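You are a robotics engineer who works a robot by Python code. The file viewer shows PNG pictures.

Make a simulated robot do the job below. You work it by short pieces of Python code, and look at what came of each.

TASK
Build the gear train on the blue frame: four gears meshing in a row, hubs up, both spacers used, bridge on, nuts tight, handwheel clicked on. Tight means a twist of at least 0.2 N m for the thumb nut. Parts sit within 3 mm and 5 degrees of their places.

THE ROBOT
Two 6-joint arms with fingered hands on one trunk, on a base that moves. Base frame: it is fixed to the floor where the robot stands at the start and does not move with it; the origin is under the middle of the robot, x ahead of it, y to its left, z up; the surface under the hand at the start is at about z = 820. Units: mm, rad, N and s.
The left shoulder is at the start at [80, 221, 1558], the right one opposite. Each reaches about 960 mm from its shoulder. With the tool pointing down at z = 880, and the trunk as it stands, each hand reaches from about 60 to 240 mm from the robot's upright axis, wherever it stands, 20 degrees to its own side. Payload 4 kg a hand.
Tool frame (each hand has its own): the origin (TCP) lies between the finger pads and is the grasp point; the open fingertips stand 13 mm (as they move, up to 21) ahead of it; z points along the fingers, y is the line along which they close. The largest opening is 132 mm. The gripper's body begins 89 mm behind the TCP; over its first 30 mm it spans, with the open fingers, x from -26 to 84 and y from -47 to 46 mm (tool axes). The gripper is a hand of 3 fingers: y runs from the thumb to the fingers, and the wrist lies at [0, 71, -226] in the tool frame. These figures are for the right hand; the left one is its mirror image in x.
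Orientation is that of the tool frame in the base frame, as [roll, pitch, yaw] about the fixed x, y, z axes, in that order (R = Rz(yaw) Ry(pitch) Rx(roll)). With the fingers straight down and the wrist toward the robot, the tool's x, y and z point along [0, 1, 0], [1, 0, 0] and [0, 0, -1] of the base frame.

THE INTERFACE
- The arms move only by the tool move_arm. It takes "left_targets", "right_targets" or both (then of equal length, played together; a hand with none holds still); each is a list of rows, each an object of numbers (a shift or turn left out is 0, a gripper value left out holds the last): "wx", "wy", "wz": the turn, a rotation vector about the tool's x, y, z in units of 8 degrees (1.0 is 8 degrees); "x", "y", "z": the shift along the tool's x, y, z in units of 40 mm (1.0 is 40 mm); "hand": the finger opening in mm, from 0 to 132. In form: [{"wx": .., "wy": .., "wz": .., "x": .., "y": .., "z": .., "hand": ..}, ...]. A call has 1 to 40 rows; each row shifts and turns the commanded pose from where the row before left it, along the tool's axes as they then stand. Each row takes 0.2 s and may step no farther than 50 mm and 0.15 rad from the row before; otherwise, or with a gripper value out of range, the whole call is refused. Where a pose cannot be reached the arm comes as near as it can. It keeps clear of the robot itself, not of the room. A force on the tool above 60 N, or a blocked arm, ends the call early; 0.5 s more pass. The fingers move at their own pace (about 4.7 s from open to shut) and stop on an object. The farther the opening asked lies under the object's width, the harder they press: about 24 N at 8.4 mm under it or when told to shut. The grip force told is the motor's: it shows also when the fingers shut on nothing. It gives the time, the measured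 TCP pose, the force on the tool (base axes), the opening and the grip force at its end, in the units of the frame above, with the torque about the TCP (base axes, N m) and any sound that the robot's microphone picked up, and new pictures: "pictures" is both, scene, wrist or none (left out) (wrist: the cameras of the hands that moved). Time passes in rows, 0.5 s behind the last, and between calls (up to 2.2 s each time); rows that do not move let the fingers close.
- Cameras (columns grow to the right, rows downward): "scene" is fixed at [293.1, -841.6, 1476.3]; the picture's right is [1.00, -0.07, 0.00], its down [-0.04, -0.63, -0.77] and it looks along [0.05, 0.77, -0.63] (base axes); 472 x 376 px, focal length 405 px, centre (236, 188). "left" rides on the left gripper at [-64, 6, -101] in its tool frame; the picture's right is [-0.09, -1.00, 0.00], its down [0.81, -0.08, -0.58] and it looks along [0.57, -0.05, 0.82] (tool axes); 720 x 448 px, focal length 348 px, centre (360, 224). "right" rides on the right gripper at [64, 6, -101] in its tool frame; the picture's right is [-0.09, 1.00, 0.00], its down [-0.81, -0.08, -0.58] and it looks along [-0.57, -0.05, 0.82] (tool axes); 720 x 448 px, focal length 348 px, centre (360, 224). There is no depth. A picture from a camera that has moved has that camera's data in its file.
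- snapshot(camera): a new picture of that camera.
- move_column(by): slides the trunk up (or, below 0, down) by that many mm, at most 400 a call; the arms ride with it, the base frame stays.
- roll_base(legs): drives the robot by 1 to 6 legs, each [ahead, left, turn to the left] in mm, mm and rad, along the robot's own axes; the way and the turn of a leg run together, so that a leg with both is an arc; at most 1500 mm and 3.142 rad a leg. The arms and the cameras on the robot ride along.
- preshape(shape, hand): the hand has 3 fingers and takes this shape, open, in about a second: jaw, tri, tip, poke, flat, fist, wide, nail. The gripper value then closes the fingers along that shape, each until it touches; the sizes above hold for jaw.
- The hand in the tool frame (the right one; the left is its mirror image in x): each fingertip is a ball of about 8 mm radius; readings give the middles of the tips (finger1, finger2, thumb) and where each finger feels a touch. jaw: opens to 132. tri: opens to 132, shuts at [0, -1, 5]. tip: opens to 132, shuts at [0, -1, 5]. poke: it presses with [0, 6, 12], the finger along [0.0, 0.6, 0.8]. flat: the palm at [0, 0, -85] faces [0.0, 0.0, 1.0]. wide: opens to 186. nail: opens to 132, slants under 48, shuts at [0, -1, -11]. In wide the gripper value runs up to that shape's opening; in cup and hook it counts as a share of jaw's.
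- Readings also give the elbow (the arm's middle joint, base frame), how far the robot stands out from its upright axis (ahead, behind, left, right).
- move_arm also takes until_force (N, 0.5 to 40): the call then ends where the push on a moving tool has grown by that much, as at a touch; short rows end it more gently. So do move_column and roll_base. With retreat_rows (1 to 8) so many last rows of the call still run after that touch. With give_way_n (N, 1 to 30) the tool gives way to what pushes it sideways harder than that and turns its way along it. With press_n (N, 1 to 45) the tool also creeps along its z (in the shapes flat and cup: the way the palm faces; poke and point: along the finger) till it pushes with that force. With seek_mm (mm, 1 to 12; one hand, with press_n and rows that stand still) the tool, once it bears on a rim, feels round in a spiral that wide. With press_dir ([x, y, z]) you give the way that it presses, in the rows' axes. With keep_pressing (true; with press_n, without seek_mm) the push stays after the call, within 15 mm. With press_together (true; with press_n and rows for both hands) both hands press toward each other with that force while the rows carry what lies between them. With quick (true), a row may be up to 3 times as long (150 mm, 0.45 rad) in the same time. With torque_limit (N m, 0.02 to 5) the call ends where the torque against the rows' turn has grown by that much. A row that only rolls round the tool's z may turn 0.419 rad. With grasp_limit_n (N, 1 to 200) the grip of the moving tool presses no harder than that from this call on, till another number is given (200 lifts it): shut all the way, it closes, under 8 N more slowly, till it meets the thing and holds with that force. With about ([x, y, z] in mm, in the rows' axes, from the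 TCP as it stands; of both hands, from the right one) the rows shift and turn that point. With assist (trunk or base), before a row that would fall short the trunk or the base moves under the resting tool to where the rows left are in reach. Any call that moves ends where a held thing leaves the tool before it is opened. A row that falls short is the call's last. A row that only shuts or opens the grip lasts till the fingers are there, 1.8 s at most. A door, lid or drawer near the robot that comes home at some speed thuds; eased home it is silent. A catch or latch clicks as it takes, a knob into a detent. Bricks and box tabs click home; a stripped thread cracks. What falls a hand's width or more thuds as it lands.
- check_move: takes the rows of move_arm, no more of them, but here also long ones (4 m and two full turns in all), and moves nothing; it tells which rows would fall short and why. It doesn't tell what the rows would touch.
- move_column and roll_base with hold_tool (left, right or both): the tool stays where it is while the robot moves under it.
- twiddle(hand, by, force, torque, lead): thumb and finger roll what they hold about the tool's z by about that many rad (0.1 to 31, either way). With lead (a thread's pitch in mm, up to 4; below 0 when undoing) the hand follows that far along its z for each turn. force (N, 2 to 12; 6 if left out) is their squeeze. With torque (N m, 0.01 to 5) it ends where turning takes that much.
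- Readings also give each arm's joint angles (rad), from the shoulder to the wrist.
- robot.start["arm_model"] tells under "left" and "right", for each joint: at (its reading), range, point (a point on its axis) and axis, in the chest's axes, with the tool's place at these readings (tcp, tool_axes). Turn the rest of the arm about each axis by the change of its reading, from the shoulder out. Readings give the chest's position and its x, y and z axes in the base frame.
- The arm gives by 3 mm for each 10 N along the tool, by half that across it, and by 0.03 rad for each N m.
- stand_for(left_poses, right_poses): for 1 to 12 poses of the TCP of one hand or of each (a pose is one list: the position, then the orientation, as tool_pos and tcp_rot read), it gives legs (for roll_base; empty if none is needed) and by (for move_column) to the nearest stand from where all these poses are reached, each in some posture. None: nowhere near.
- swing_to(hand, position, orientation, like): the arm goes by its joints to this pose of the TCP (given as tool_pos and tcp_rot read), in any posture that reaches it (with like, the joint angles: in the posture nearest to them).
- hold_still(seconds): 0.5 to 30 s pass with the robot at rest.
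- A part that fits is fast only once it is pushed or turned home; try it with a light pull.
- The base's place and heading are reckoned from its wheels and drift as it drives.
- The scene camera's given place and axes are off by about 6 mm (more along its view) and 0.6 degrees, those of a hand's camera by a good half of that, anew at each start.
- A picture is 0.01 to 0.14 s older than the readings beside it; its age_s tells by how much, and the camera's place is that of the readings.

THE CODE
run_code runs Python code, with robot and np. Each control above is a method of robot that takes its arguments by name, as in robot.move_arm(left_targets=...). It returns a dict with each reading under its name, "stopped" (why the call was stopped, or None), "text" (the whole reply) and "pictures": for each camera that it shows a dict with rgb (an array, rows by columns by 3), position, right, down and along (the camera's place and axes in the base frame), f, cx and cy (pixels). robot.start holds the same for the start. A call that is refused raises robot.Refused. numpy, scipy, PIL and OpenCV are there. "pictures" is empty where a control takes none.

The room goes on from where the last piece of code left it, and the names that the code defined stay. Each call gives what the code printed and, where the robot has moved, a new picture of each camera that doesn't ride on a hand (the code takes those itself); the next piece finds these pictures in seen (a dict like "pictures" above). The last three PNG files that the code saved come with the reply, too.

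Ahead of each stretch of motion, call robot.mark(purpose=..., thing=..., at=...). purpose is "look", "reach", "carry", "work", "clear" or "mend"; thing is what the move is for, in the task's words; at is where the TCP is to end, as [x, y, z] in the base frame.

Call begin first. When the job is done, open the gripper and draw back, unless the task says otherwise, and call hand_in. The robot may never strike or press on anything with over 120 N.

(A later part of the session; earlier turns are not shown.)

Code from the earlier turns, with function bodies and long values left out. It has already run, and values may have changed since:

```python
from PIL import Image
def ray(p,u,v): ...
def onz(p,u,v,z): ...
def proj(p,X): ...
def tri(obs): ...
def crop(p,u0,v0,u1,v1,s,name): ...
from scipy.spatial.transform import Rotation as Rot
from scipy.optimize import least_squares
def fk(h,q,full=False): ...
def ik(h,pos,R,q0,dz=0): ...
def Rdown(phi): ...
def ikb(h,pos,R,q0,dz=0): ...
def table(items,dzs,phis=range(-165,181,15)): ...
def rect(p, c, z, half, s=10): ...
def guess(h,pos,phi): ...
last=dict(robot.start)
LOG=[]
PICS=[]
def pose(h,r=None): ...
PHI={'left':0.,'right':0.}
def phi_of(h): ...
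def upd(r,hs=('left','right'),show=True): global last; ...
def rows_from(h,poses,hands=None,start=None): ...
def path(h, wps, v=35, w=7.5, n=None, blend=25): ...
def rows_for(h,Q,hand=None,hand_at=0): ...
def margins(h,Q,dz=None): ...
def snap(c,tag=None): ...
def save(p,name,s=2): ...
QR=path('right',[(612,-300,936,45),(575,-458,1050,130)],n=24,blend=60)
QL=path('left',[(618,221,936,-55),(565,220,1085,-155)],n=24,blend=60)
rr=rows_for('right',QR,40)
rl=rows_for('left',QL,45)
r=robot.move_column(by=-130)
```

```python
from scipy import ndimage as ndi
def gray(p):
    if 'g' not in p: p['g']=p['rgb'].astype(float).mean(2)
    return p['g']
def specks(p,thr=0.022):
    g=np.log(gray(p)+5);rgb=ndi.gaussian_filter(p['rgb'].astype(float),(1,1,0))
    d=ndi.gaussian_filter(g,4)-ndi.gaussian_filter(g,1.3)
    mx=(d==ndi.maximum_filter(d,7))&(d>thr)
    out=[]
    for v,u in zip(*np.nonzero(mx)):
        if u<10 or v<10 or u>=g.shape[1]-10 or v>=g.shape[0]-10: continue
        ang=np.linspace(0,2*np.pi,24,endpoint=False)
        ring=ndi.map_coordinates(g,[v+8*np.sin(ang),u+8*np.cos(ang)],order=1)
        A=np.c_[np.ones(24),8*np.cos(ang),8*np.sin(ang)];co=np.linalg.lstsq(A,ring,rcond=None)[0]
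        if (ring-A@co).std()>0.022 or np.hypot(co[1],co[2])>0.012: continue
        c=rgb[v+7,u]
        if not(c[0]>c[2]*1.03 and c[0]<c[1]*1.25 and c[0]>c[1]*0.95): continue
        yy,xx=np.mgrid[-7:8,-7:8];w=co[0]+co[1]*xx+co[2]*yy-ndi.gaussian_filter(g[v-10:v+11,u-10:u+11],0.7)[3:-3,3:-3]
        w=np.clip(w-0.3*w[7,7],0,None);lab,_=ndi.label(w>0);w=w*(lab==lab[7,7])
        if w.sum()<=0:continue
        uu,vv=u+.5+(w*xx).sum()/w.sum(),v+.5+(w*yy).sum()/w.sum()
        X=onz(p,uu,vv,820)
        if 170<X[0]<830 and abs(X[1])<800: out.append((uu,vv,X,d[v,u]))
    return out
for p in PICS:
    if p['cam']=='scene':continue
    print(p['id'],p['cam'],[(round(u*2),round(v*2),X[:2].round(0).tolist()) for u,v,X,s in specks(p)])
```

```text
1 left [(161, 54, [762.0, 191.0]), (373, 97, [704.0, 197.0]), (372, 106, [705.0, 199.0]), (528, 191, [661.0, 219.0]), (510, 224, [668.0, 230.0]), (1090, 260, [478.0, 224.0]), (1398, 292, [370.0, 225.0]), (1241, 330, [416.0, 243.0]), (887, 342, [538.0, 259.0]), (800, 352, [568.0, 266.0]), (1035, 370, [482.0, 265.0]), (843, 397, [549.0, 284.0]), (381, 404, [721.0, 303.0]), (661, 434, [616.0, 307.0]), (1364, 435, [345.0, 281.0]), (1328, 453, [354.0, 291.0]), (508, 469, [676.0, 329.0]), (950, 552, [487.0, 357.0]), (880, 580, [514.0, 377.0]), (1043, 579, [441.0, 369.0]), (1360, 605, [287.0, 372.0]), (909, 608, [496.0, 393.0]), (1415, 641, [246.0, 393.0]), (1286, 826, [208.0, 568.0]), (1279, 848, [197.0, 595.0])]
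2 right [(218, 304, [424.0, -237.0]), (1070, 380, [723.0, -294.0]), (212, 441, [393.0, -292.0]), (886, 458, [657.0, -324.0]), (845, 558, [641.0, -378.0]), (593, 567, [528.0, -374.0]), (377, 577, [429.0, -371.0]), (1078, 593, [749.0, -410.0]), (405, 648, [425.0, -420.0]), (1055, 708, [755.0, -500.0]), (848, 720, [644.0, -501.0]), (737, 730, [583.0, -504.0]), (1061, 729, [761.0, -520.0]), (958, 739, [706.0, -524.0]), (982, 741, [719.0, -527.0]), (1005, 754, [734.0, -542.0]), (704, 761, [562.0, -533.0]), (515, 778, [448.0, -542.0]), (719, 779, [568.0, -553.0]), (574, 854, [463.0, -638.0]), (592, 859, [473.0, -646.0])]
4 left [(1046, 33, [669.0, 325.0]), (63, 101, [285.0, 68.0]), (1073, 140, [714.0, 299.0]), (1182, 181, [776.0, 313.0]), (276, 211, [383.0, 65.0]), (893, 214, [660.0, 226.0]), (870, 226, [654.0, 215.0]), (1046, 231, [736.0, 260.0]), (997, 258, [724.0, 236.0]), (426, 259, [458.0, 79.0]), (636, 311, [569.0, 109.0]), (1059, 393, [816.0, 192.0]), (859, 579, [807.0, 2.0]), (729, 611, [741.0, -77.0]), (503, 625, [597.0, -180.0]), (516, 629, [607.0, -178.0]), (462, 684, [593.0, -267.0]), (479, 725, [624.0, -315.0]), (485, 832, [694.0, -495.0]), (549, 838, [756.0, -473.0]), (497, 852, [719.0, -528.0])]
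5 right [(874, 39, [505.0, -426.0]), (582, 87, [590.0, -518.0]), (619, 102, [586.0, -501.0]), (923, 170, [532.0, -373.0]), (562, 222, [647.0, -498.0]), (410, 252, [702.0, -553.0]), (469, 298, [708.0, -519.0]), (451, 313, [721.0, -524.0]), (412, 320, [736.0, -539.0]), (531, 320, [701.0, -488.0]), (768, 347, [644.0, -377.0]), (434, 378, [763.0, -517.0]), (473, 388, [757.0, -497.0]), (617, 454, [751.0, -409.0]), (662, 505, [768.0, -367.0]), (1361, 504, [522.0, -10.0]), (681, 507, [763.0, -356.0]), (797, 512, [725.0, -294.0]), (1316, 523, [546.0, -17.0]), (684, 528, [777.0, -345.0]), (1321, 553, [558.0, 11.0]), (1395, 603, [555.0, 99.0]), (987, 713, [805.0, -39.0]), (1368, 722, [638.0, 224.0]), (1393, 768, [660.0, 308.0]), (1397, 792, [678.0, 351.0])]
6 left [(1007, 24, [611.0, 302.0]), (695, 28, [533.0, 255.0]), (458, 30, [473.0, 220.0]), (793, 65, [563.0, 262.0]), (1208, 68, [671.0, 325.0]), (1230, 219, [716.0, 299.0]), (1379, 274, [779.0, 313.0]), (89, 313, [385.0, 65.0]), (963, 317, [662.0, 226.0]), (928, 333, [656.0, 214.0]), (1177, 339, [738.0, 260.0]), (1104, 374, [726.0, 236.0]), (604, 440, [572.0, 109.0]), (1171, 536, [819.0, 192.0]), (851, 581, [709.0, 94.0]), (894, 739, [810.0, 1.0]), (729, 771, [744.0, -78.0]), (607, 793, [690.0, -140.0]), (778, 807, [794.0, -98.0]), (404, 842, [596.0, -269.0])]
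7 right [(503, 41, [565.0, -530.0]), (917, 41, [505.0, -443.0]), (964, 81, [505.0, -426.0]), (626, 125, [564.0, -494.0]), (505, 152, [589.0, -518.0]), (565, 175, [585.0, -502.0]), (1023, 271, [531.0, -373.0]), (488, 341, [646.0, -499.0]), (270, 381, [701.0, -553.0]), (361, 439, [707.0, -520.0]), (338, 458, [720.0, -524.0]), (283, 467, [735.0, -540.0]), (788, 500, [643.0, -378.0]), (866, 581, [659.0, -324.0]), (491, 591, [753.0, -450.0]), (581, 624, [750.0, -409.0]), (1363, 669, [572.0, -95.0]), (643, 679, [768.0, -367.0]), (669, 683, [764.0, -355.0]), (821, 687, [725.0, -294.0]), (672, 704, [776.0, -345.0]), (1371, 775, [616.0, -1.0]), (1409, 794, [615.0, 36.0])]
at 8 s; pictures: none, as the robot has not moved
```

```python
def T4(t,R):
    T=np.eye(4);T[:3,:3]=R;T[:3,3]=t;return T
def dT(x): return T4(x[:3],Rot.from_rotvec(np.array(x[3:6])*1e-3).as_matrix())
def lg(T): return np.r_[T[:3,3],Rot.from_matrix(T[:3,:3]).as_rotvec()*1e3]
def prep(p):
    if 'Tc0' not in p:
        p['Tc0']=T4(p['position'],Rot.from_matrix(np.stack([p['right'],p['down'],p['along']],1)).as_matrix())
        if p['cam']!='scene': p['Tt0']=T4(*p['tcp']);p['sp']=specks(p)
        p.setdefault('obs',{})
for p in PICS:prep(p)
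M0={}
for h in('left','right'):
    Ms=[np.linalg.inv(p['Tt0'])@p['Tc0'] for p in PICS if p['cam']==h]
    M0[h]=T4([-64 if h=='left' else 64,6,-101],Rot.from_matrix([m[:3,:3] for m in Ms]).mean().as_matrix())
MX={h:np.zeros(6) for h in M0};ZT=[820.];PTS={}
def setcam(p,T):
    p['position']=T[:3,3].copy();p['right']=T[:3,0].copy();p['down']=T[:3,1].copy();p['along']=T[:3,2].copy()
def initpic(p):
    prep(p);h=p['cam']
    if h=='scene':return
    Tb=p['Tc0']@np.linalg.inv(M0[h]);p['Tm']=p['Tt0']@dT(lg(np.linalg.inv(p['Tt0'])@Tb)/2)
    p.setdefault('x',np.zeros(6));p['T']=p['Tm']@dT(p['x']);setcam(p,p['T']@M0[h]@dT(MX[h]))
for p in PICS:initpic(p)
def cluster(tol=5):
    C=[]
    for p in PICS:
        if p['cam']=='scene':continue
        for u,v,_,s in p['sp']:
            X=onz(p,u,v,ZT[0]);dist=np.linalg.norm(X-p['position'])
            if dist>480 or (p['position'][2]-ZT[0])/dist<0.38:continue
            best=min(C,key=lambda c:np.linalg.norm(c['X']-X)) if C else None
            if best is not None and np.linalg.norm(best['X']-X)<tol and all(o[0]!=p['id'] for o in best['o']):
                best['o'].append((p['id'],u,v));best['X']+=(X-best['X'])/len(best['o'])
            else:C.append(dict(X=X,o=[(p['id'],u,v)]))
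    return [c for c in C if len(c['o'])>1]
from scipy.sparse import lil_matrix
def BA(tol=4,verbose=True):
    global SPK
    C=cluster(tol);HP=[p for p in PICS if p['cam']!='scene'];pi={p['id']:i for i,p in enumerate(HP)}
    names=sorted({n for p in HP for n in p['obs'] if sum(n in q['obs'] for q in HP)>1})
    x0=np.r_[MX['left'],MX['right'],ZT[0],np.concatenate([p['x'] for p in HP]),np.concatenate([c['X'][:2] for c in C]),np.concatenate([tri([(p,*p['obs'][n][:2]) for p in HP if n in p['obs']])[0] for n in names]) if names else []]
    o1=13;o2=o1+6*len(HP);o3=o2+2*len(C)
    O=[(pi[i],k,u,v,0.3) for k,c in enumerate(C) for i,u,v in c['o']]+[(pi[p['id']],len(C)+k,*p['obs'][n]) for k,n in enumerate(names) for p in HP if n in p['obs']]
    O=np.array(O);ip=O[:,0].astype(int);ik_=O[:,1].astype(int)
    def res(x):
        Mh={'left':M0['left']@dT(x[:6]),'right':M0['right']@dT(x[6:12])}
        xs=x[o1:o2].reshape(-1,6);D=np.tile(np.eye(4),(len(HP),1,1));D[:,:3,3]=xs[:,:3];D[:,:3,:3]=Rot.from_rotvec(xs[:,3:]*1e-3).as_matrix()
        Ts=np.array([p['Tm']@D[i]@Mh[p['cam']] for i,p in enumerate(HP)])
        X=np.r_[np.c_[x[o2:o3].reshape(-1,2),np.full(len(C),x[12])],x[o3:].reshape(-1,3)]
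        Xc=np.einsum('nji,nj->ni',Ts[ip,:3,:3],X[ik_]-Ts[ip,:3,3])
        e=(Xc[:,:2]/Xc[:,2:]*347.7+[360,224]-O[:,2:4])/O[:,4:5]
        n=np.linalg.norm(e,axis=1,keepdims=True)+1e-9;e=e*np.sqrt(4*np.log1p(n*n/4))/n
        return np.r_[e.ravel(),x[:12]/np.tile([2.5,2.5,2.5,5,5,5],2),(x[12]-820)/3,(xs/[.65,.65,.65,1.2,1.2,1.2]).ravel()]
    Sp=lil_matrix((2*len(O)+o2,len(x0)),dtype=int)
    for j in range(len(O)):
        hh=0 if HP[ip[j]]['cam']=='left' else 6;k=ik_[j]
        cols=list(range(hh,hh+6))+list(range(o1+6*ip[j],o1+6*ip[j]+6))+([12,o2+2*k,o2+2*k+1] if k<len(C) else list(range(o3+3*(k-len(C)),o3+3*(k-len(C))+3)))
        for c in cols:Sp[2*j,c]=1;Sp[2*j+1,c]=1
    for j in range(o2):Sp[2*len(O)+j,j]=1
    from scipy.optimize._numdiff import approx_derivative,group_columns
    Sp=Sp.tocsr();gr=group_columns(Sp);x=x0.copy();lam=1e-3;f=res(x)
    for it in range(60):
        J=approx_derivative(res,x,method='2-point',abs_step=1e-4,sparsity=(Sp,gr)).toarray();H=J.T@J
        while lam<1e6:
            dx=-np.linalg.solve(H+lam*np.eye(len(x)),J.T@f);f1=res(x+dx)
            if f1@f1<f@f:break
            lam*=5
        done=f@f-f1@f1<1e-3;x+=dx;f=f1;lam/=5
        if done:break
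    sd=np.sqrt(np.diag(np.linalg.inv(H+1e-6*np.eye(len(x)))))
    MX['left']=x[:6];MX['right']=x[6:12];ZT[0]=x[12]
    for i,p in enumerate(HP):p['x']=x[o1+6*i:o1+6*i+6];initpic(p)
    for k,n in enumerate(names):PTS[n]=x[o3+3*k:o3+3*k+3]
    SPK=x[o2:o3].reshape(-1,2);e=f[:2*len(O)].reshape(-1,2)*O[:,4:5]
    print('mounts',MX,'sd',sd[:13],'table',round(ZT[0],2),'n',len(O),'med err',np.median(np.linalg.norm(e,axis=1)).round(3))
    if verbose:
        for i,p in enumerate(HP[-6:]):print(p['id'],p['cam'],'tcp',p['T'][:3,3],'x',p['x'],'nobs',(ip==pi[p['id']]).sum())
        for k,n in enumerate(names):print(n,PTS[n],'sd',sd[o3+3*k:o3+3*k+3],'err',np.linalg.norm(e[ik_==len(C)+k],axis=1))
BA(7);BA(2.5)
```

```text
mounts {'left': array([ 3.14, -1.26, -0.62, -0.41,  0.08, -1.13]), 'right': array([ 0.98,  0.47, -0.09,  3.91,  0.24, -0.65])} sd [1.06 1.32 1.8  3.61 3.75 4.53 1.03 1.17 1.88 1.43 2.86 3.95 1.8 ] table 819.84 n 70 med err 0.066
1 left tcp [601.01 219.82 942.57] x [-0.08 -0.09 -0.07  0.03 -0.03 -0.12] nobs 2
2 right tcp [ 600.54 -220.2   942.7 ] x [-0.03  0.03  0.22  0.04  0.29 -0.23] nobs 13
4 left tcp [ 562.1   218.16 1085.25] x [ 0.32  0.02 -0.01  0.34  0.35 -0.21] nobs 10
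5 right tcp [ 572.43 -457.76 1053.3 ] x [ 0.07  0.4  -0.05 -0.43 -0.07  0.23] nobs 17
6 left tcp [562.79 218.34 955.92] x [-0.35 -0.14  0.1  -0.47 -0.25  0.32] nobs 11
7 right tcp [ 572.58 -457.61  924.05] x [-0.06 -0.36 -0.19  0.4   0.02 -0.02] nobs 17
mounts {'left': array([ 3.8 , -1.38,  0.02, -0.72, -0.71, -1.88]), 'right': array([ 1.  ,  0.7 , -0.28,  3.89,  0.25, -0.65])} sd [0.72 1.19 1.66 2.58 3.17 4.2  1.03 1.15 1.87 1.43 2.86 3.95 1.75] table 820.26 n 79 med err 0.076
1 left tcp [600.99 219.83 942.1 ] x [-0.08 -0.11  0.39 -0.11  0.07  0.16] nobs 8
2 right tcp [ 600.54 -220.21  942.71] x [-0.03  0.02  0.21  0.04  0.29 -0.23] nobs 13
4 left tcp [ 562.18  218.22 1085.29] x [ 0.29 -0.08 -0.05  0.27  0.35 -0.32] nobs 10
5 right tcp [ 572.43 -457.76 1053.28] x [ 0.07  0.4  -0.03 -0.43 -0.06  0.23] nobs 17
6 left tcp [562.73 218.27 956.31] x [-0.31 -0.06 -0.29 -0.34 -0.32  0.16] nobs 14
7 right tcp [ 572.58 -457.61  924.08] x [-0.07 -0.36 -0.22  0.4   0.02 -0.02] nobs 17
at 8 s; pictures: none, as the robot has not moved
```

```python
from PIL import ImageDraw
def samp(p,X,ch=None):
    uv=proj(p,X)-0.5
    if ch is None: return ndi.map_coordinates(gray(p),[uv[...,1],uv[...,0]],order=3,mode='nearest')
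    return np.stack([ndi.map_coordinates(p['rgb'][...,k].astype(float),[uv[...,1],uv[...,0]],order=3,mode='nearest') for k in range(3)],-1)
def fitc(p,c,r,pol=0,win=1.5,arcs=None,fixr=False,it=3):
    # pol +1: brighter outside; -1: darker outside; 0: any colour edge
    c=np.array(c,float)
    a=np.radians(np.concatenate([np.arange(s,e,5) for s,e in (arcs or [(0,360)])]))
    U=np.c_[np.cos(a),np.sin(a),0*a]
    for k in range(it):
        w=win if k==0 else max(win*0.6,0.6);t=np.linspace(-w,w,41)
        X=c+U[:,None]*(r+t)[None,:,None]
        if pol: G=pol*np.gradient(samp(p,X),axis=1)
        else: G=np.linalg.norm(np.gradient(samp(p,X,1),axis=1),axis=2)
        j=G.argmax(1);ok=(j>0)&(j<40);E=(c+U*(r+t[j])[:,None])[ok][:,:2]
        s=least_squares(lambda x:np.r_[np.linalg.norm(E-x[:2],axis=1)-(r if fixr else x[2]),1e-3*(x[2]-r)],[c[0],c[1],r],loss='cauchy',f_scale=0.2)
        c[:2]=s.x[:2];r=r if fixr else s.x[2]
    return c,r,float(np.median(abs(s.fun)))
def tile(p,circs,half=None,size=330,label=''):
    uv=proj(p,circs[0][0]);a=np.linspace(0,2*np.pi,37)
    L=[proj(p,np.array(c)+r*np.c_[np.cos(a),np.sin(a),0*a]) for c,r in circs]
    al=np.concatenate(L);uv=(al.max(0)+al.min(0))/2
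    half=half or int(max(abs(al-uv).max()*1.5,10))
    u0,v0=int(uv[0])-half,int(uv[1])-half;s=size/(2*half)
    im=Image.fromarray(p['rgb']).crop((u0,v0,u0+2*half,v0+2*half)).resize((size,size),Image.BICUBIC);d=ImageDraw.Draw(im)
    for l in L:
        for q in (l-[u0,v0])*s:d.ellipse([q[0]-1,q[1]-1,q[0]+1,q[1]+1],fill=(0,255,255))
    d.text((3,3),'%s p%d (%d,%d) x%.2f'%(label,p['id'],u0,v0,s),fill=(255,255,0));return im
def sheet(ims,name,cols=4):
    w,h=ims[0].size;cols=min(cols,len(ims));S_=Image.new('RGB',(w*cols,h*((len(ims)+cols-1)//cols)))
    for i,m in enumerate(ims):S_.paste(m,(w*(i%cols),h*(i//cols)))
    S_.save(name)
def addhole(n,pid,uv2,z,r,pol=1,sig=0.4,**k):
    p=PICS[pid];c0=onz(p,uv2[0]/2,uv2[1]/2,z) if uv2 is not None else np.r_[PTS[n][:2],z]
    c,r,e=fitc(p,c0,r,pol,**k);p['obs'][n]=(*proj(p,c),sig);print(n,pid,c,round(r,2),round(e,2));return tile(p,[(c,r)],label=n)
ims=[]
for n,z,r,L in [('brass',860,5,[(1,852,270),(4,711,145),(6,706,243)]),('silver',850,5,[(4,705,383),(6,699,545)]),('white',840,5,[(2,1132,185),(5,900,579),(7,956,774)]),('sp2',830,5,[(2,702,691),(5,730,148),(7,733,245)]),
   ('b6',838,4.3,[(2,465,496),(5,1085,193),(7,1280,314)]),('b5',838,5.3,[(2,441,369),(5,1147,275),(7,1351,424)]),('b4',838,5.3,[(2,360,221),(5,1224,318)]),('b3',838,5.3,[(2,384,57),(5,1230,392)])]:
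    for pid,u,v in L: ims.append(addhole(n,pid,(u,v),z,r))
sheet(ims,'a.png',6);BA(2.5)
```

```text
brass 1 [561.32 219.86 860.  ] 5.15 0.05
brass 4 [562.55 217.47 860.  ] 5.14 0.09
brass 6 [563.07 216.97 860.  ] 5.19 0.09
silver 4 [622.47 107.04 850.  ] 4.88 0.09
silver 6 [623.42 106.   850.  ] 4.97 0.09
white 2 [ 719.3  -219.67  840.  ] 5.13 0.08
white 5 [ 719.51 -216.46  840.  ] 4.75 0.09
white 7 [ 720.56 -215.63  840.  ] 4.87 0.15
sp2 2 [ 571.46 -452.7   830.  ] 4.79 0.19
sp2 5 [ 571.85 -451.92  830.  ] 4.86 0.05
sp2 7 [ 571.81 -452.03  830.  ] 5.06 0.05
b6 2 [ 495.47 -314.11  838.  ] 4.3 0.12
b6 5 [ 496.22 -312.22  838.  ] 4.2 0.05
b6 7 [ 496.19 -311.87  838.  ] 4.2 0.05
b5 2 [ 504.04 -259.87  838.  ] 5.13 0.06
b5 5 [ 504.52 -257.79  838.  ] 5.1 0.09
b5 7 [ 504.51 -257.4   838.  ] 5.12 0.09
b4 2 [ 496.17 -209.86  838.  ] 5.22 0.05
b4 5 [ 496.87 -207.98  838.  ] 5.06 0.09
b3 2 [ 518.75 -169.12  838.  ] 5.26 0.04
b3 5 [ 519.35 -167.24  838.  ] 5.04 0.09
mounts {'left': array([ 3.8 , -1.37, -0.  , -0.6 , -0.65, -1.84]), 'right': array([ 1.  ,  0.64, -0.39,  3.89,  0.17, -0.72])} sd [0.67 1.19 1.66 2.58 3.1  4.17 1.02 1.15 1.85 1.35 2.84 3.93 1.75] table 820.16 n 100 med err 0.076
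1 left tcp [600.99 219.83 942.12] x [-0.08 -0.11  0.38 -0.14  0.07  0.15] nobs 9
2 right tcp [ 600.54 -220.2   942.72] x [-0.03  0.03  0.2  -0.01  0.28 -0.26] nobs 19
4 left tcp [ 562.23  218.23 1085.28] x [ 0.31 -0.13 -0.05  0.15  0.36 -0.3 ] nobs 12
5 right tcp [ 572.41 -457.75 1053.26] x [ 0.07  0.43 -0.01 -0.22 -0.1   0.24] nobs 23
6 left tcp [562.67 218.26 956.29] x [-0.33 -0.   -0.28 -0.19 -0.34  0.14] nobs 16
7 right tcp [ 572.6  -457.63  924.1 ] x [-0.06 -0.39 -0.24  0.25  0.06 -0.  ] nobs 21
b3 [ 519.32 -168.91  839.45] sd [1.21 1.25 1.84] err [0.02 0.03]
b4 [ 496.9  -209.39  839.42] sd [1.17 1.14 1.8 ] err [0.02 0.03]
b5 [ 504.58 -259.08  839.36] sd [0.99 0.96 1.74] err [0.16 0.15 0.09]
b6 [ 496.23 -313.08  839.25] sd [0.95 0.87 1.74] err [0.16 0.04 0.08]
brass [562.31 218.3  864.31] sd [0.46 0.47 1.74] err [0.01 0.15 0.09]
silver [621.68 109.01 853.65] sd [1.06 1.54 2.55] err [0.17 0.12]
sp2 [ 571.65 -452.16  830.39] sd [0.8  0.82 1.78] err [0.14 0.15 0.07]
white [ 718.09 -218.85  842.25] sd [0.91 0.96 1.75] err [0.01 0.22 0.14]
at 8 s; pictures: a.png
```

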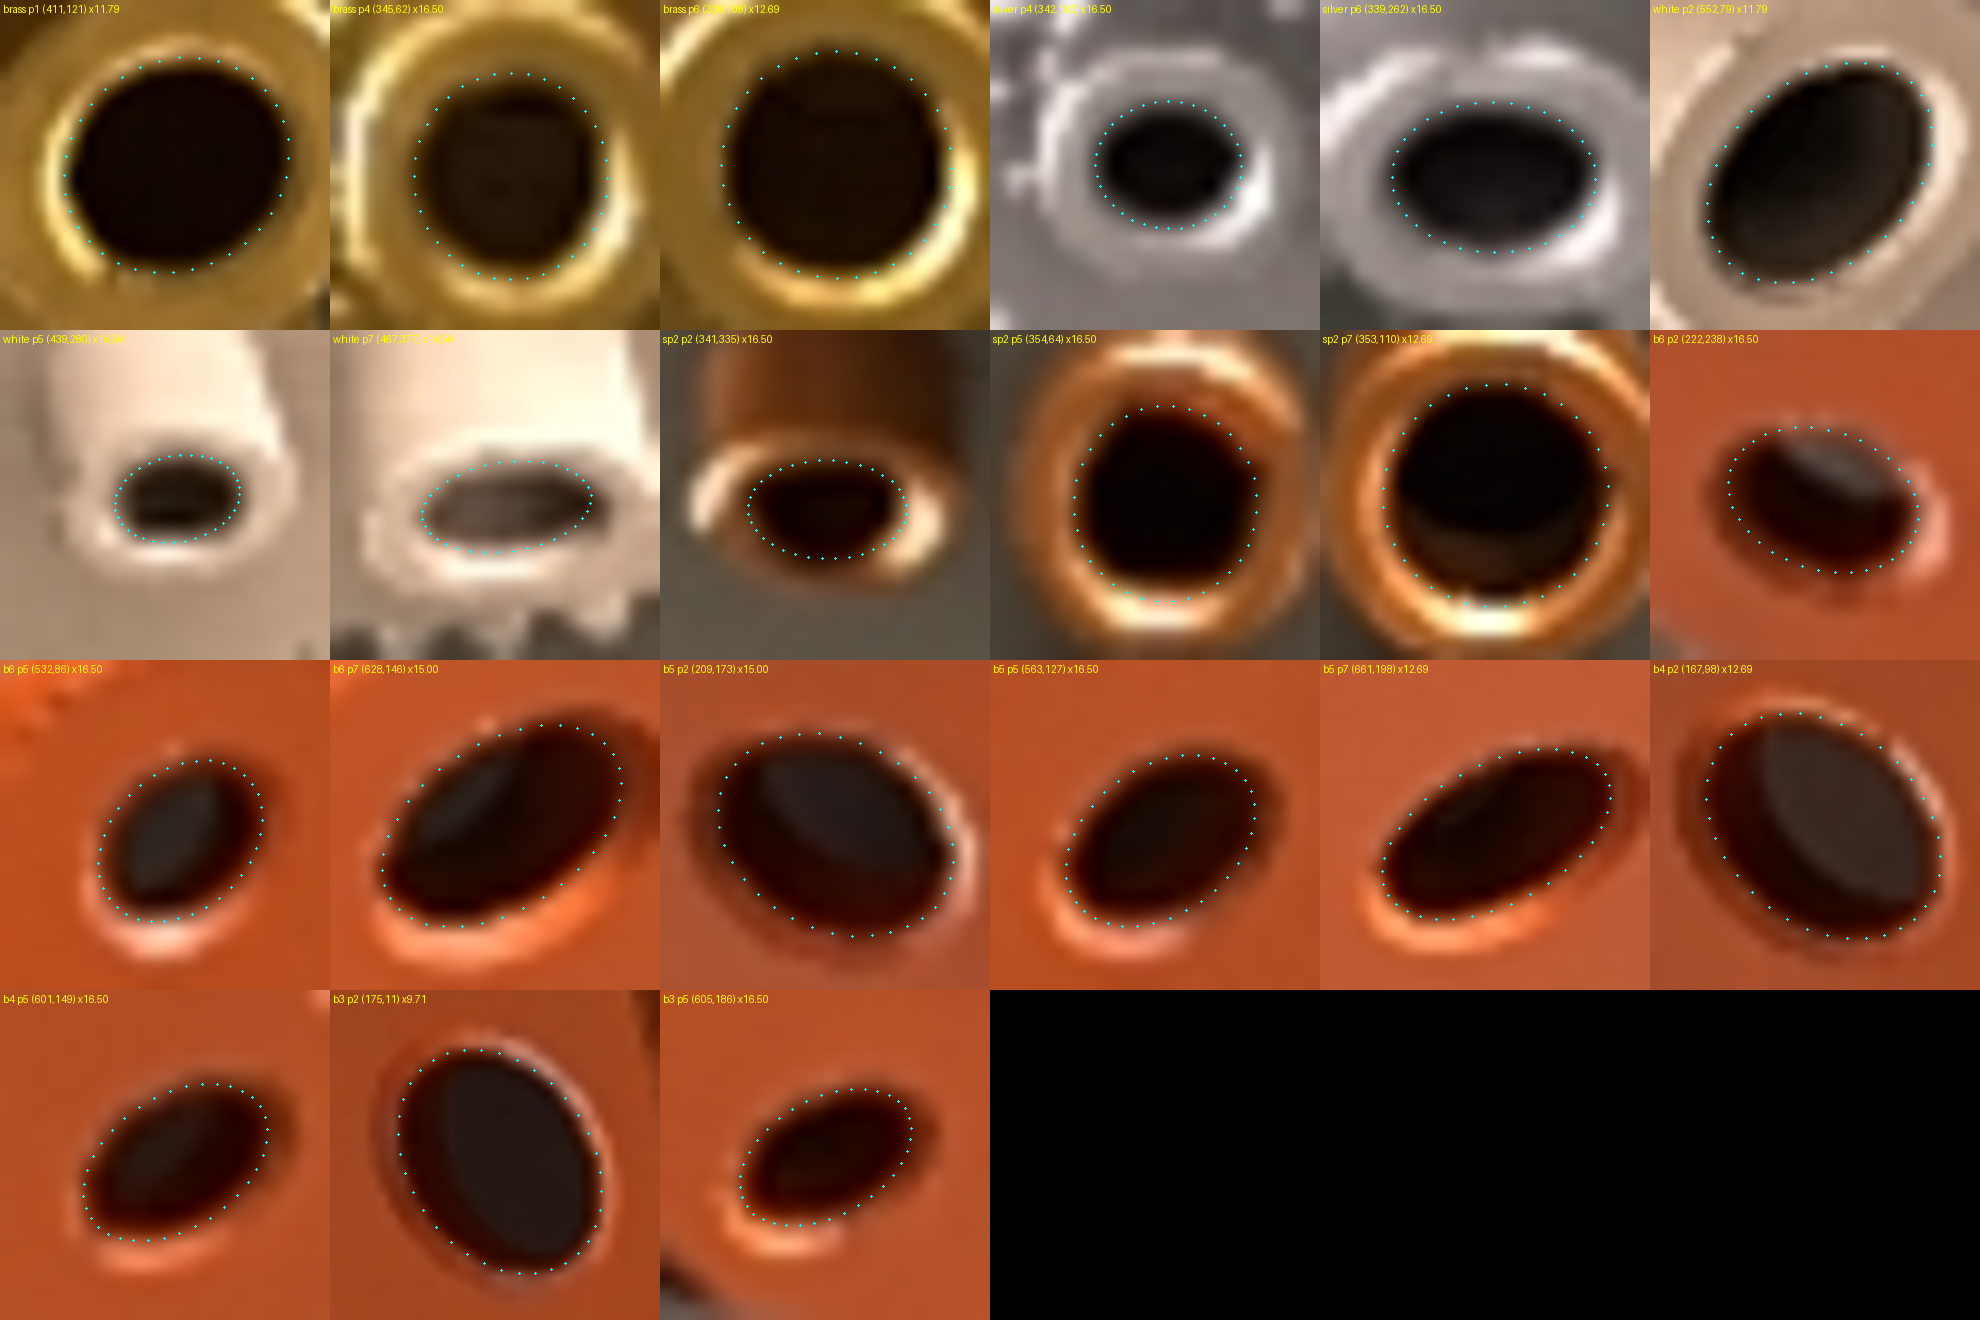

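```python
def teeth(p,c,z,r,Ns=range(9,46),arcs=None,top=3):
    a=np.radians(np.concatenate([np.arange(s,e,0.5) for s,e in (arcs or [(0,360)])]))
    v=np.mean([samp(p,np.r_[c[:2],z]+rr*np.c_[np.cos(a),np.sin(a),0*a]) for rr in (r-.7,r,r+.7)],0);v=v-v.mean()
    o=[(N,(v*np.exp(1j*N*a)).mean()) for N in Ns];o.sort(key=lambda t:-abs(t[1]))
    return [(N,round(abs(f),1),round(np.degrees(np.angle(f))/N,1)) for N,f in o[:top]]
print('brass',teeth(PICS[6],PTS['brass'],830,27),teeth(PICS[6],PTS['brass'],841,14))
print('silver',teeth(PICS[4],PTS['silver'],830,31),teeth(PICS[4],PTS['silver'],841,12))
print('white',teeth(PICS[2],PTS['white'],830,38))
ims=[addhole('b2',5,(1293,411),839.4,5.1),addhole('b1',5,(1330,471),839.4,4.2)]
for n in('b1','b2'):PTS[n]=onz(PICS[5],*PICS[5]['obs'][n][:2],839.4)
B=np.array([PTS['b%d'%i] for i in range(1,7)]);print(B,np.linalg.norm(np.diff(B[:,:2],axis=0),axis=1))
sheet([Image.fromarray(rect(PICS[6],PTS['brass'],841,36,9)),Image.fromarray(rect(PICS[6],PTS['silver'],841,36,9)),Image.fromarray(rect(PICS[4],PTS['silver'],841,36,9)),Image.fromarray(rect(PICS[4],onz(PICS[4],249,106,848),848,36,9))],'a.png',2)
# fingertips overlay
ims=[]
for p in (PICS[6],PICS[7]):
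    im=Image.fromarray(p['rgb']).crop((230,120,490,270)).resize((1300,750),Image.BICUBIC);d=ImageDraw.Draw(im)
    for t in last[p['cam']+'_fingertips']:
        X=(p['T']@np.r_[t,1])[:3];uv=(proj(p,X)-[230,120])*5;rr_=8*347.7/np.linalg.norm(X-p['position'])*5
        d.ellipse([uv[0]-rr_,uv[1]-rr_,uv[0]+rr_,uv[1]+rr_],outline=(255,255,0))
    ims.append(im)
sheet(ims,'b.png',1)
```

```text
brass [(27, np.float64(17.2), np.float64(-4.7)), (28, np.float64(5.5), np.float64(0.2)), (26, np.float64(4.1), np.float64(-3.4))] [(14, np.float64(11.4), np.float64(1.7)), (15, np.float64(7.2), np.float64(9.7)), (27, np.float64(4.7), np.float64(2.7))]
silver [(32, np.float64(16.1), np.float64(-3.7)), (31, np.float64(4.8), np.float64(-3.0)), (28, np.float64(3.6), np.float64(-4.5))] [(12, np.float64(14.6), np.float64(8.9)), (13, np.float64(10.8), np.float64(-8.9)), (11, np.float64(9.1), np.float64(-2.6))]
white [(38, np.float64(19.9), np.float64(2.9)), (37, np.float64(9.9), np.float64(2.4)), (39, np.float64(5.2), np.float64(-3.6))]
b2 5 [ 507.76 -130.36  839.4 ] 4.98 0.09
b1 5 [517.67 -75.26 839.4 ] 3.89 0.09
[[ 517.67  -75.26  839.4 ]
 [ 507.76 -130.36  839.4 ]
 [ 519.32 -168.91  839.45]
 [ 496.9  -209.39  839.42]
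 [ 504.58 -259.08  839.36]
 [ 496.23 -313.08  839.25]] [55.99 40.25 46.28 50.28 54.64]
at 8 s; pictures: a.png, b.png
```

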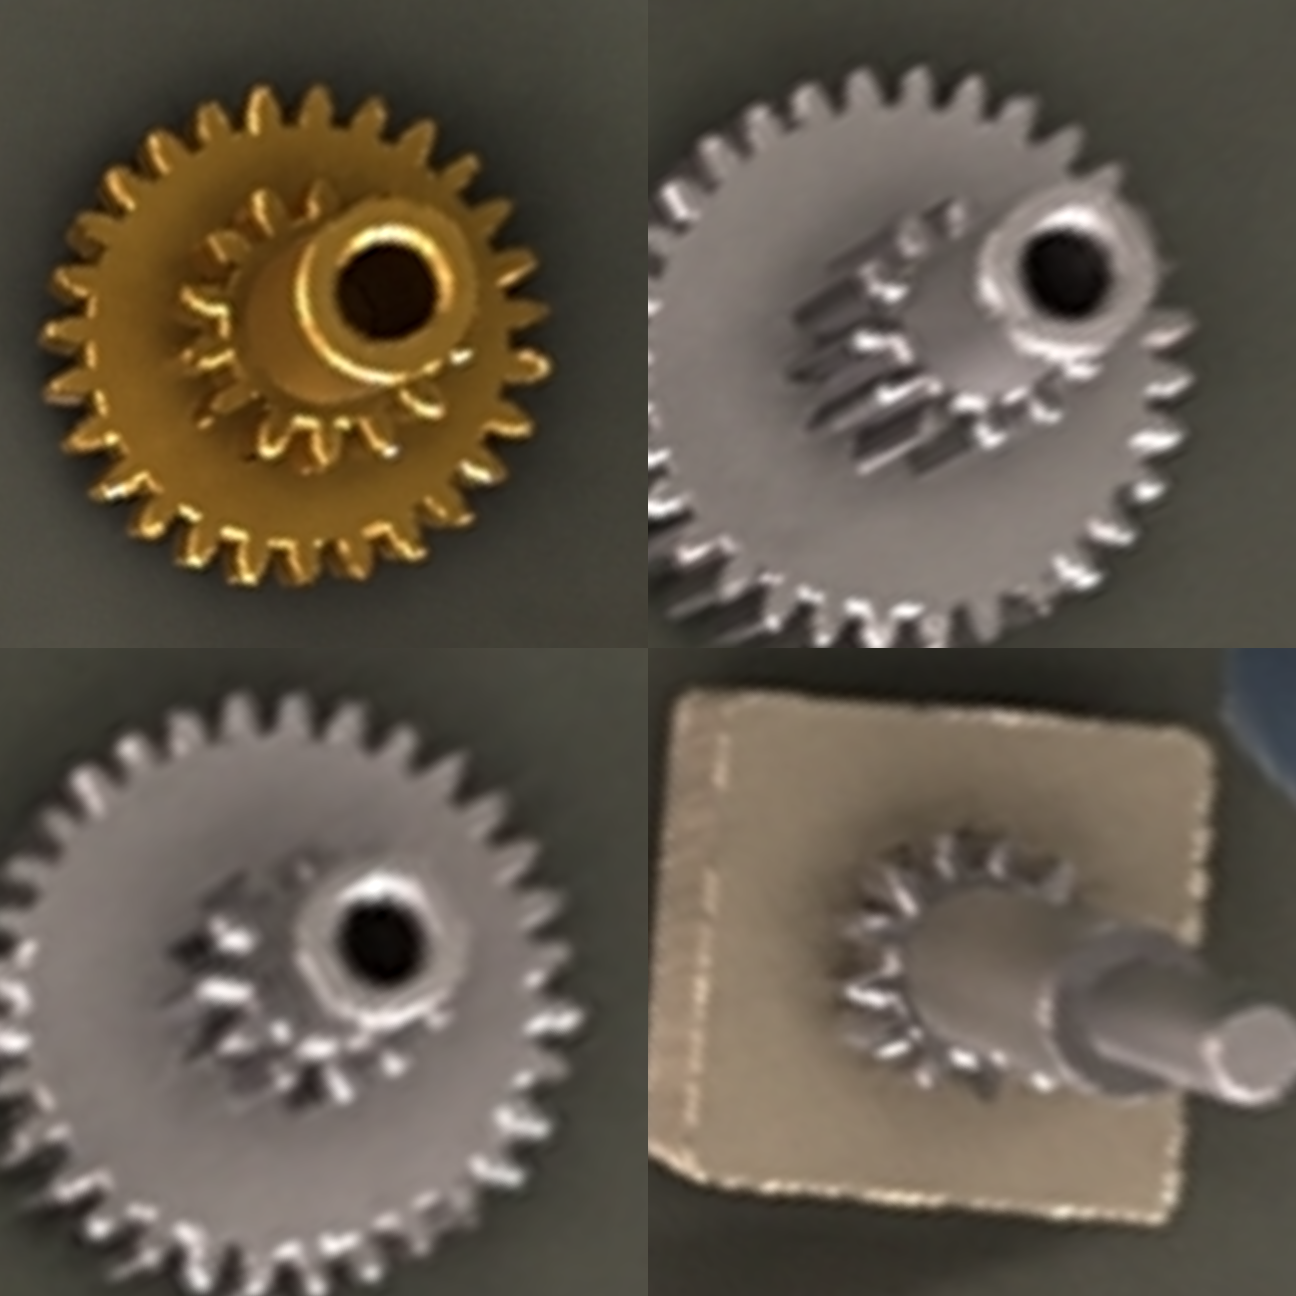

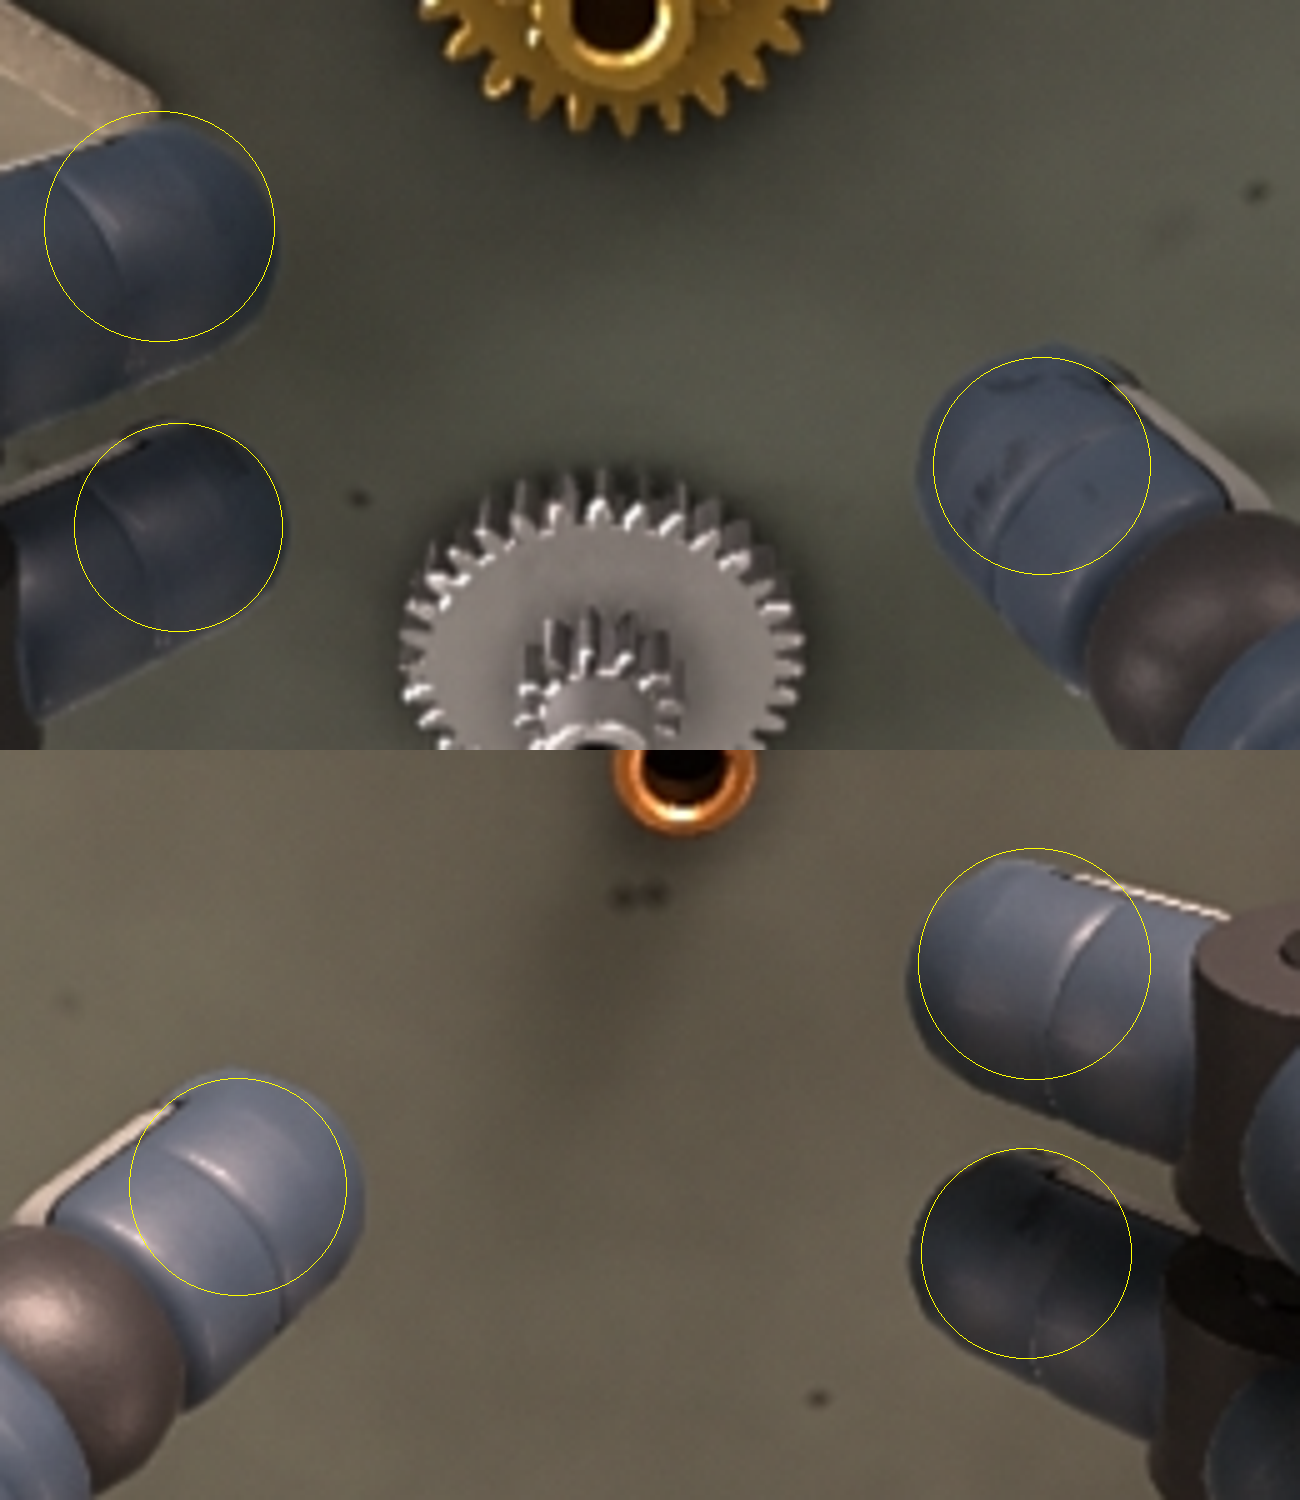

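```python
EST={'left':PICS[6]['T'][:3,3].copy(),'right':PICS[7]['T'][:3,3].copy()}
def path(h,wps,v=35,w=7.5,n=None,blend=25):
    W=np.array([list(EST[h])+[PHI[h]]]+[list(a) for a in wps],float)
    pts=[W[0]]
    for i in range(1,len(W)-1):
        a,b,c=W[i-1],W[i],W[i+1]
        la=max(np.linalg.norm((a-b)[:3]),1e-6);lc=max(np.linalg.norm((c-b)[:3]),1e-6)
        A=b+(a-b)*min(blend/la,.5);C=b+(c-b)*min(blend/lc,.5)
        for t in np.linspace(0,1,12):pts.append((1-t)**2*A+2*t*(1-t)*b+t*t*C)
    pts.append(W[-1]);pts=np.array(pts);d=np.diff(pts,axis=0)
    seg=np.maximum(np.linalg.norm(d[:,:3],axis=1)/v,abs(d[:,3])/w)+1e-9;s=np.r_[0,np.cumsum(seg)]
    N=n or int(np.ceil(s[-1]))+2
    wt=np.ones(N)
    if N>=5: wt[[0,-1]]=.33;wt[[1,-2]]=.7
    elif N>=3: wt[[0,-1]]=.5
    u=np.cumsum(wt)/wt.sum()*s[-1]
    return np.stack([np.interp(u,s,pts[:,k]) for k in range(4)],1)
def rows_for(h,Q,hand=None,hand_at=0):
    hs=[None]*len(Q)
    if hand is not None:hs[min(hand_at,len(Q)-1)]=hand
    return rows_from(h,[(q[:3],Rdown(q[3])) for q in Q],hs,start=(EST[h],Rdown(PHI[h])))
def upd(r,hs=('left','right'),show=True):
    global last
    last={**last,**{k:v for k,v in r.items() if k!='pictures'}};LOG.append(r.get('text'))
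    if show:
        if r.get('stopped'):print('STOPPED',r['stopped'])
        for h in hs:
            p,R=pose(h)
            print(h,'t',last['t'],'pos',p,'est',EST[h],'phi %.1f'%phi_of(h),'tilt',np.degrees(R[:2,2]),'F',last[h+'_force'],'T',last[h+'_ft_torque'],'open',last[h+'_opening'],'grip',last[h+'_gripper_force'],'tips',last[h+'_fingertips'])
        ex={k:v for k,v in r.items() if k not in robot.start and 'joints allow' not in k}
        if ex:print(ex)
    return r
def go(h,wps,hand=None,hand_at=0,v=35,w=7.5,n=None,blend=25,still=0,**kw):
    Q=path(h,wps,v,w,n,blend);rows=rows_for(h,Q,hand,hand_at)+[{'x':0.}]*still
    c=robot.check_move(**{h+'_targets':rows})['text']
    if not c.startswith('every row'):print(c,margins(h,Q));raise RuntimeError('reach')
    r=robot.move_arm(**{h+'_targets':rows},**kw)
    EST[h]=Q[-1,:3].copy();PHI[h]=Q[-1,3]
    upd(r,(h,))
    if r['stopped']:
        EST[h][2]=pose(h)[0][2]
        if np.linalg.norm(pose(h)[0]-EST[h])>3:EST[h]=pose(h)[0];PHI[h]=phi_of(h)
    return r
def grip(h,o,n=1,**kw):
    return upd(robot.move_arm(**{h+'_targets':[{'hand':float(o)}]*n},**kw),(h,))
def look(h,tag=None,name=None):
    p=snap(h,tag);initpic(p);save(p,name or h+'.png',3 if h=='scene' else 2);print('pic',p['id'],h,p['Tm'][:3,3] if h!='scene' else '');return p
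def tcp_for(c,phi,off): return np.array(c[:2])-(Rdown(phi)@[off[0],off[1],0])[:2]
xy=tcp_for(PTS['sp2'],130,(0,2.7))
robot.mark(purpose='reach',thing='short spacer',at=[*map(float,xy),834])
go('right',[(*xy,840,130)],hand=24,v=25)
p=look('right');im=addhole('sp2',p['id'],None,830.4,5.1);BA(2.5,False);print(p['T'][:3,3],np.linalg.inv(p['T'])@np.r_[PTS['sp2'],1])
```

```text
right t 10.1 pos [ 573.6 -452.7  839.5] est [ 573.38 -454.23  840.  ] phi 129.9 tilt [-0.15 -0.  ] F [0.1, 1.1, 1.0] T [0.03, 0.0, -0.01] open 23.4 grip 0.0 tips [[12.8, 20.1, 5.0], [-11.7, 20.4, 4.9], [0.6, -21.4, 3.9]]
pic 8 right [ 572.68 -452.87  839.58]
sp2 8 [ 572.22 -452.19  830.4 ] 5.22 0.05
mounts {'left': array([ 3.79, -1.55,  0.22, -0.54, -0.65, -1.84]), 'right': array([ 0.93,  0.26, -1.37,  3.72,  0.21, -0.61])} sd [0.67 1.17 1.64 2.58 3.1  4.17 0.98 1.1  1.61 1.11 2.78 3.89 1.68] table 819.72 n 115 med err 0.081
[ 571.98 -453.06  839.97] [-0.09  0.75 10.04  1.  ]
at 10 s; pictures: scene, right.png
```

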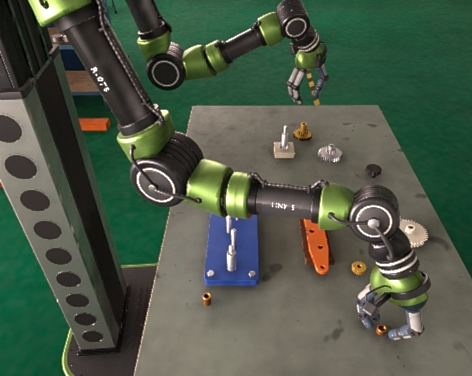

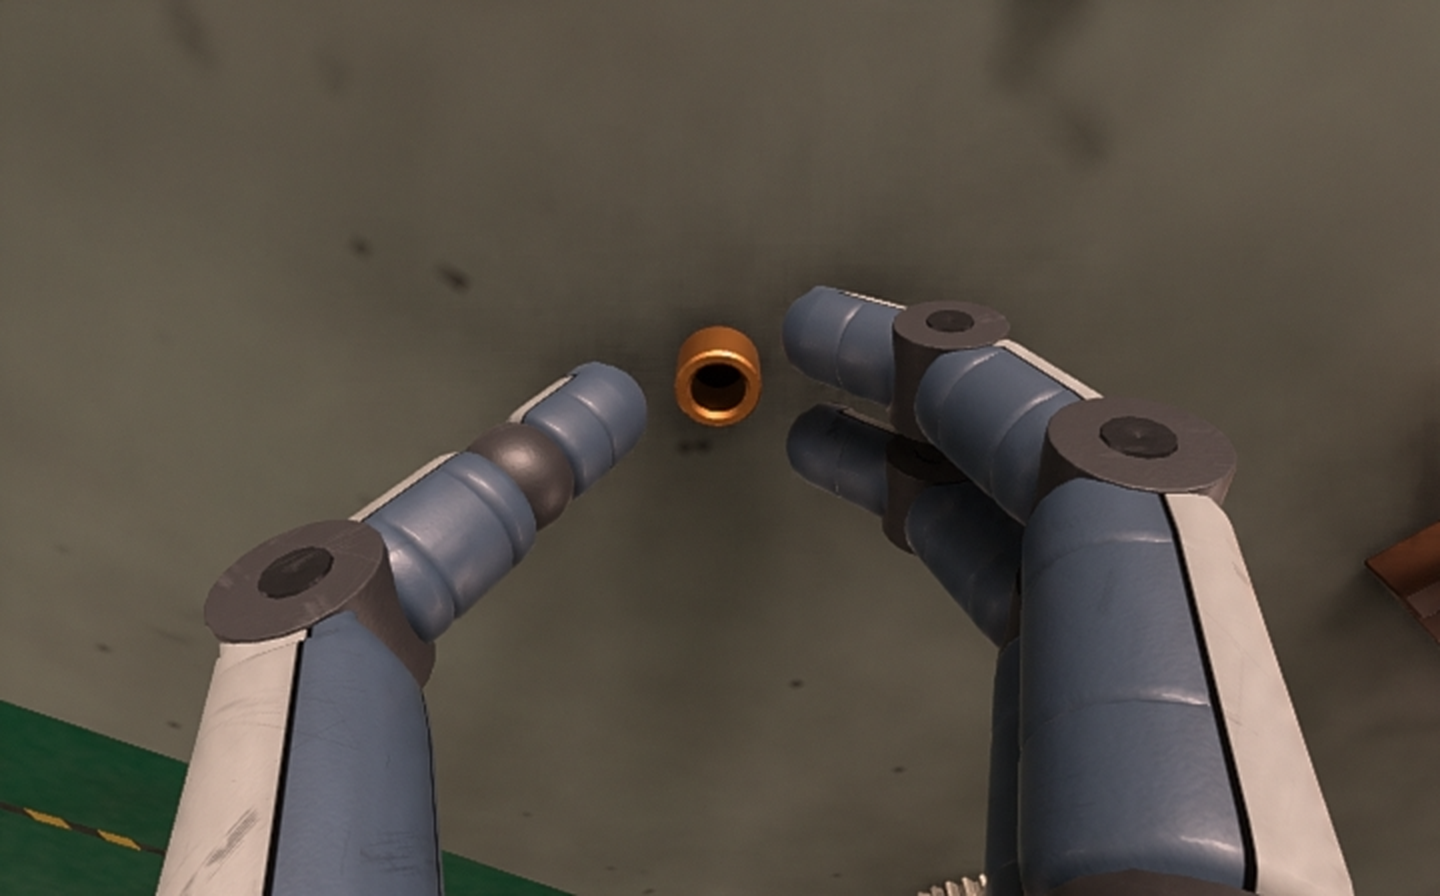

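```python
EST['right']=p['T'][:3,3].copy()
xy=tcp_for(PTS['sp2'],130,(0,2.5))
go('right',[(*xy,ZT[0]+13.2,130)],n=2,still=2)
```

```text
right t 11.3 pos [ 574.3 -455.5  833. ] est [ 573.15 -454.35  832.92] phi 129.9 tilt [-0.07 -0.1 ] F [-0.4, 0.4, 3.0] T [-0.01, -0.01, 0.03] open 23.1 grip 0.0 tips [[12.8, 20.1, 5.0], [-11.7, 20.4, 4.9], [0.6, -21.4, 3.9]]
{'left_mean force': [-0.12, 0.05, 0.28], 'right_mean force': [-0.94, 0.27, 3.22], 'right_touch': [[10.3, 19.3, 14.6], [-11.2, 18.7, 15.1], [-0.6, -22.4, 15.3]]}
at 11 s; pictures: scene
```

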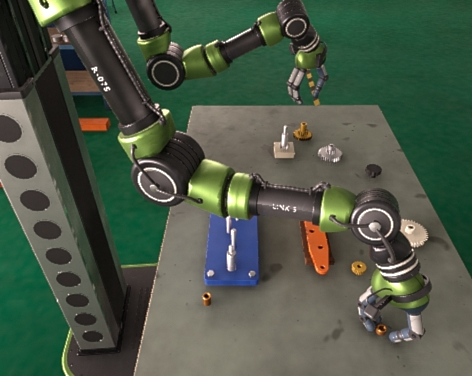

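```python
p=look('right');addhole('sp2',p['id'],None,830.,5.1);BA(2.5,False);print(p['T'][:3,3],np.linalg.inv(p['T'])@np.r_[PTS['sp2'],1])
r=robot.move_arm(right_targets=[{'z':-0.9/40,'hand':0},{'hand':0},{'hand':0},{'hand':0}],grasp_limit_n=8);EST['right'][2]+=0.9;upd(r,('right',))
p=look('right');crop(p,260,110,460,260,6,'a.png')
```

```text
pic 9 right [ 574.2  -455.81  833.67]
sp2 9 [ 570.68 -453.83  830.  ] 5.17 0.09
mounts {'left': array([ 3.78, -1.64,  0.33, -0.51, -0.64, -1.84]), 'right': array([ 0.95,  0.22, -1.8 ,  3.54, -0.14, -0.91])} sd [0.67 1.17 1.64 2.58 3.1  4.17 0.97 1.09 1.54 1.08 2.77 3.89 1.67] table 819.5 n 122 med err 0.083
[ 574.44 -455.34  834.27] [0.67 3.88 4.75 1.  ]
right t 13.3 pos [ 575.2 -454.3  834. ] est [ 573.15 -454.35  833.82] phi 129.9 tilt [ 0.02 -0.03] F [-0.3, -0.3, 3.1] T [-0.01, 0.01, 0.02] open 7.9 grip 7.7 tips [[12.2, 10.7, 4.7], [-12.1, 11.5, 4.7], [0.3, -11.5, 2.9]]
{'left_mean force': [0.4, -0.09, -0.03], 'right_mean force': [0.39, -0.29, 2.67], 'right_touch': [[6.5, 7.6, 6.7], [-8.7, 6.8, 5.9], [0.1, -5.7, 4.5]]}
pic 10 right [ 574.94 -454.92  834.04]
at 13 s; pictures: scene, right.png, a.png
```

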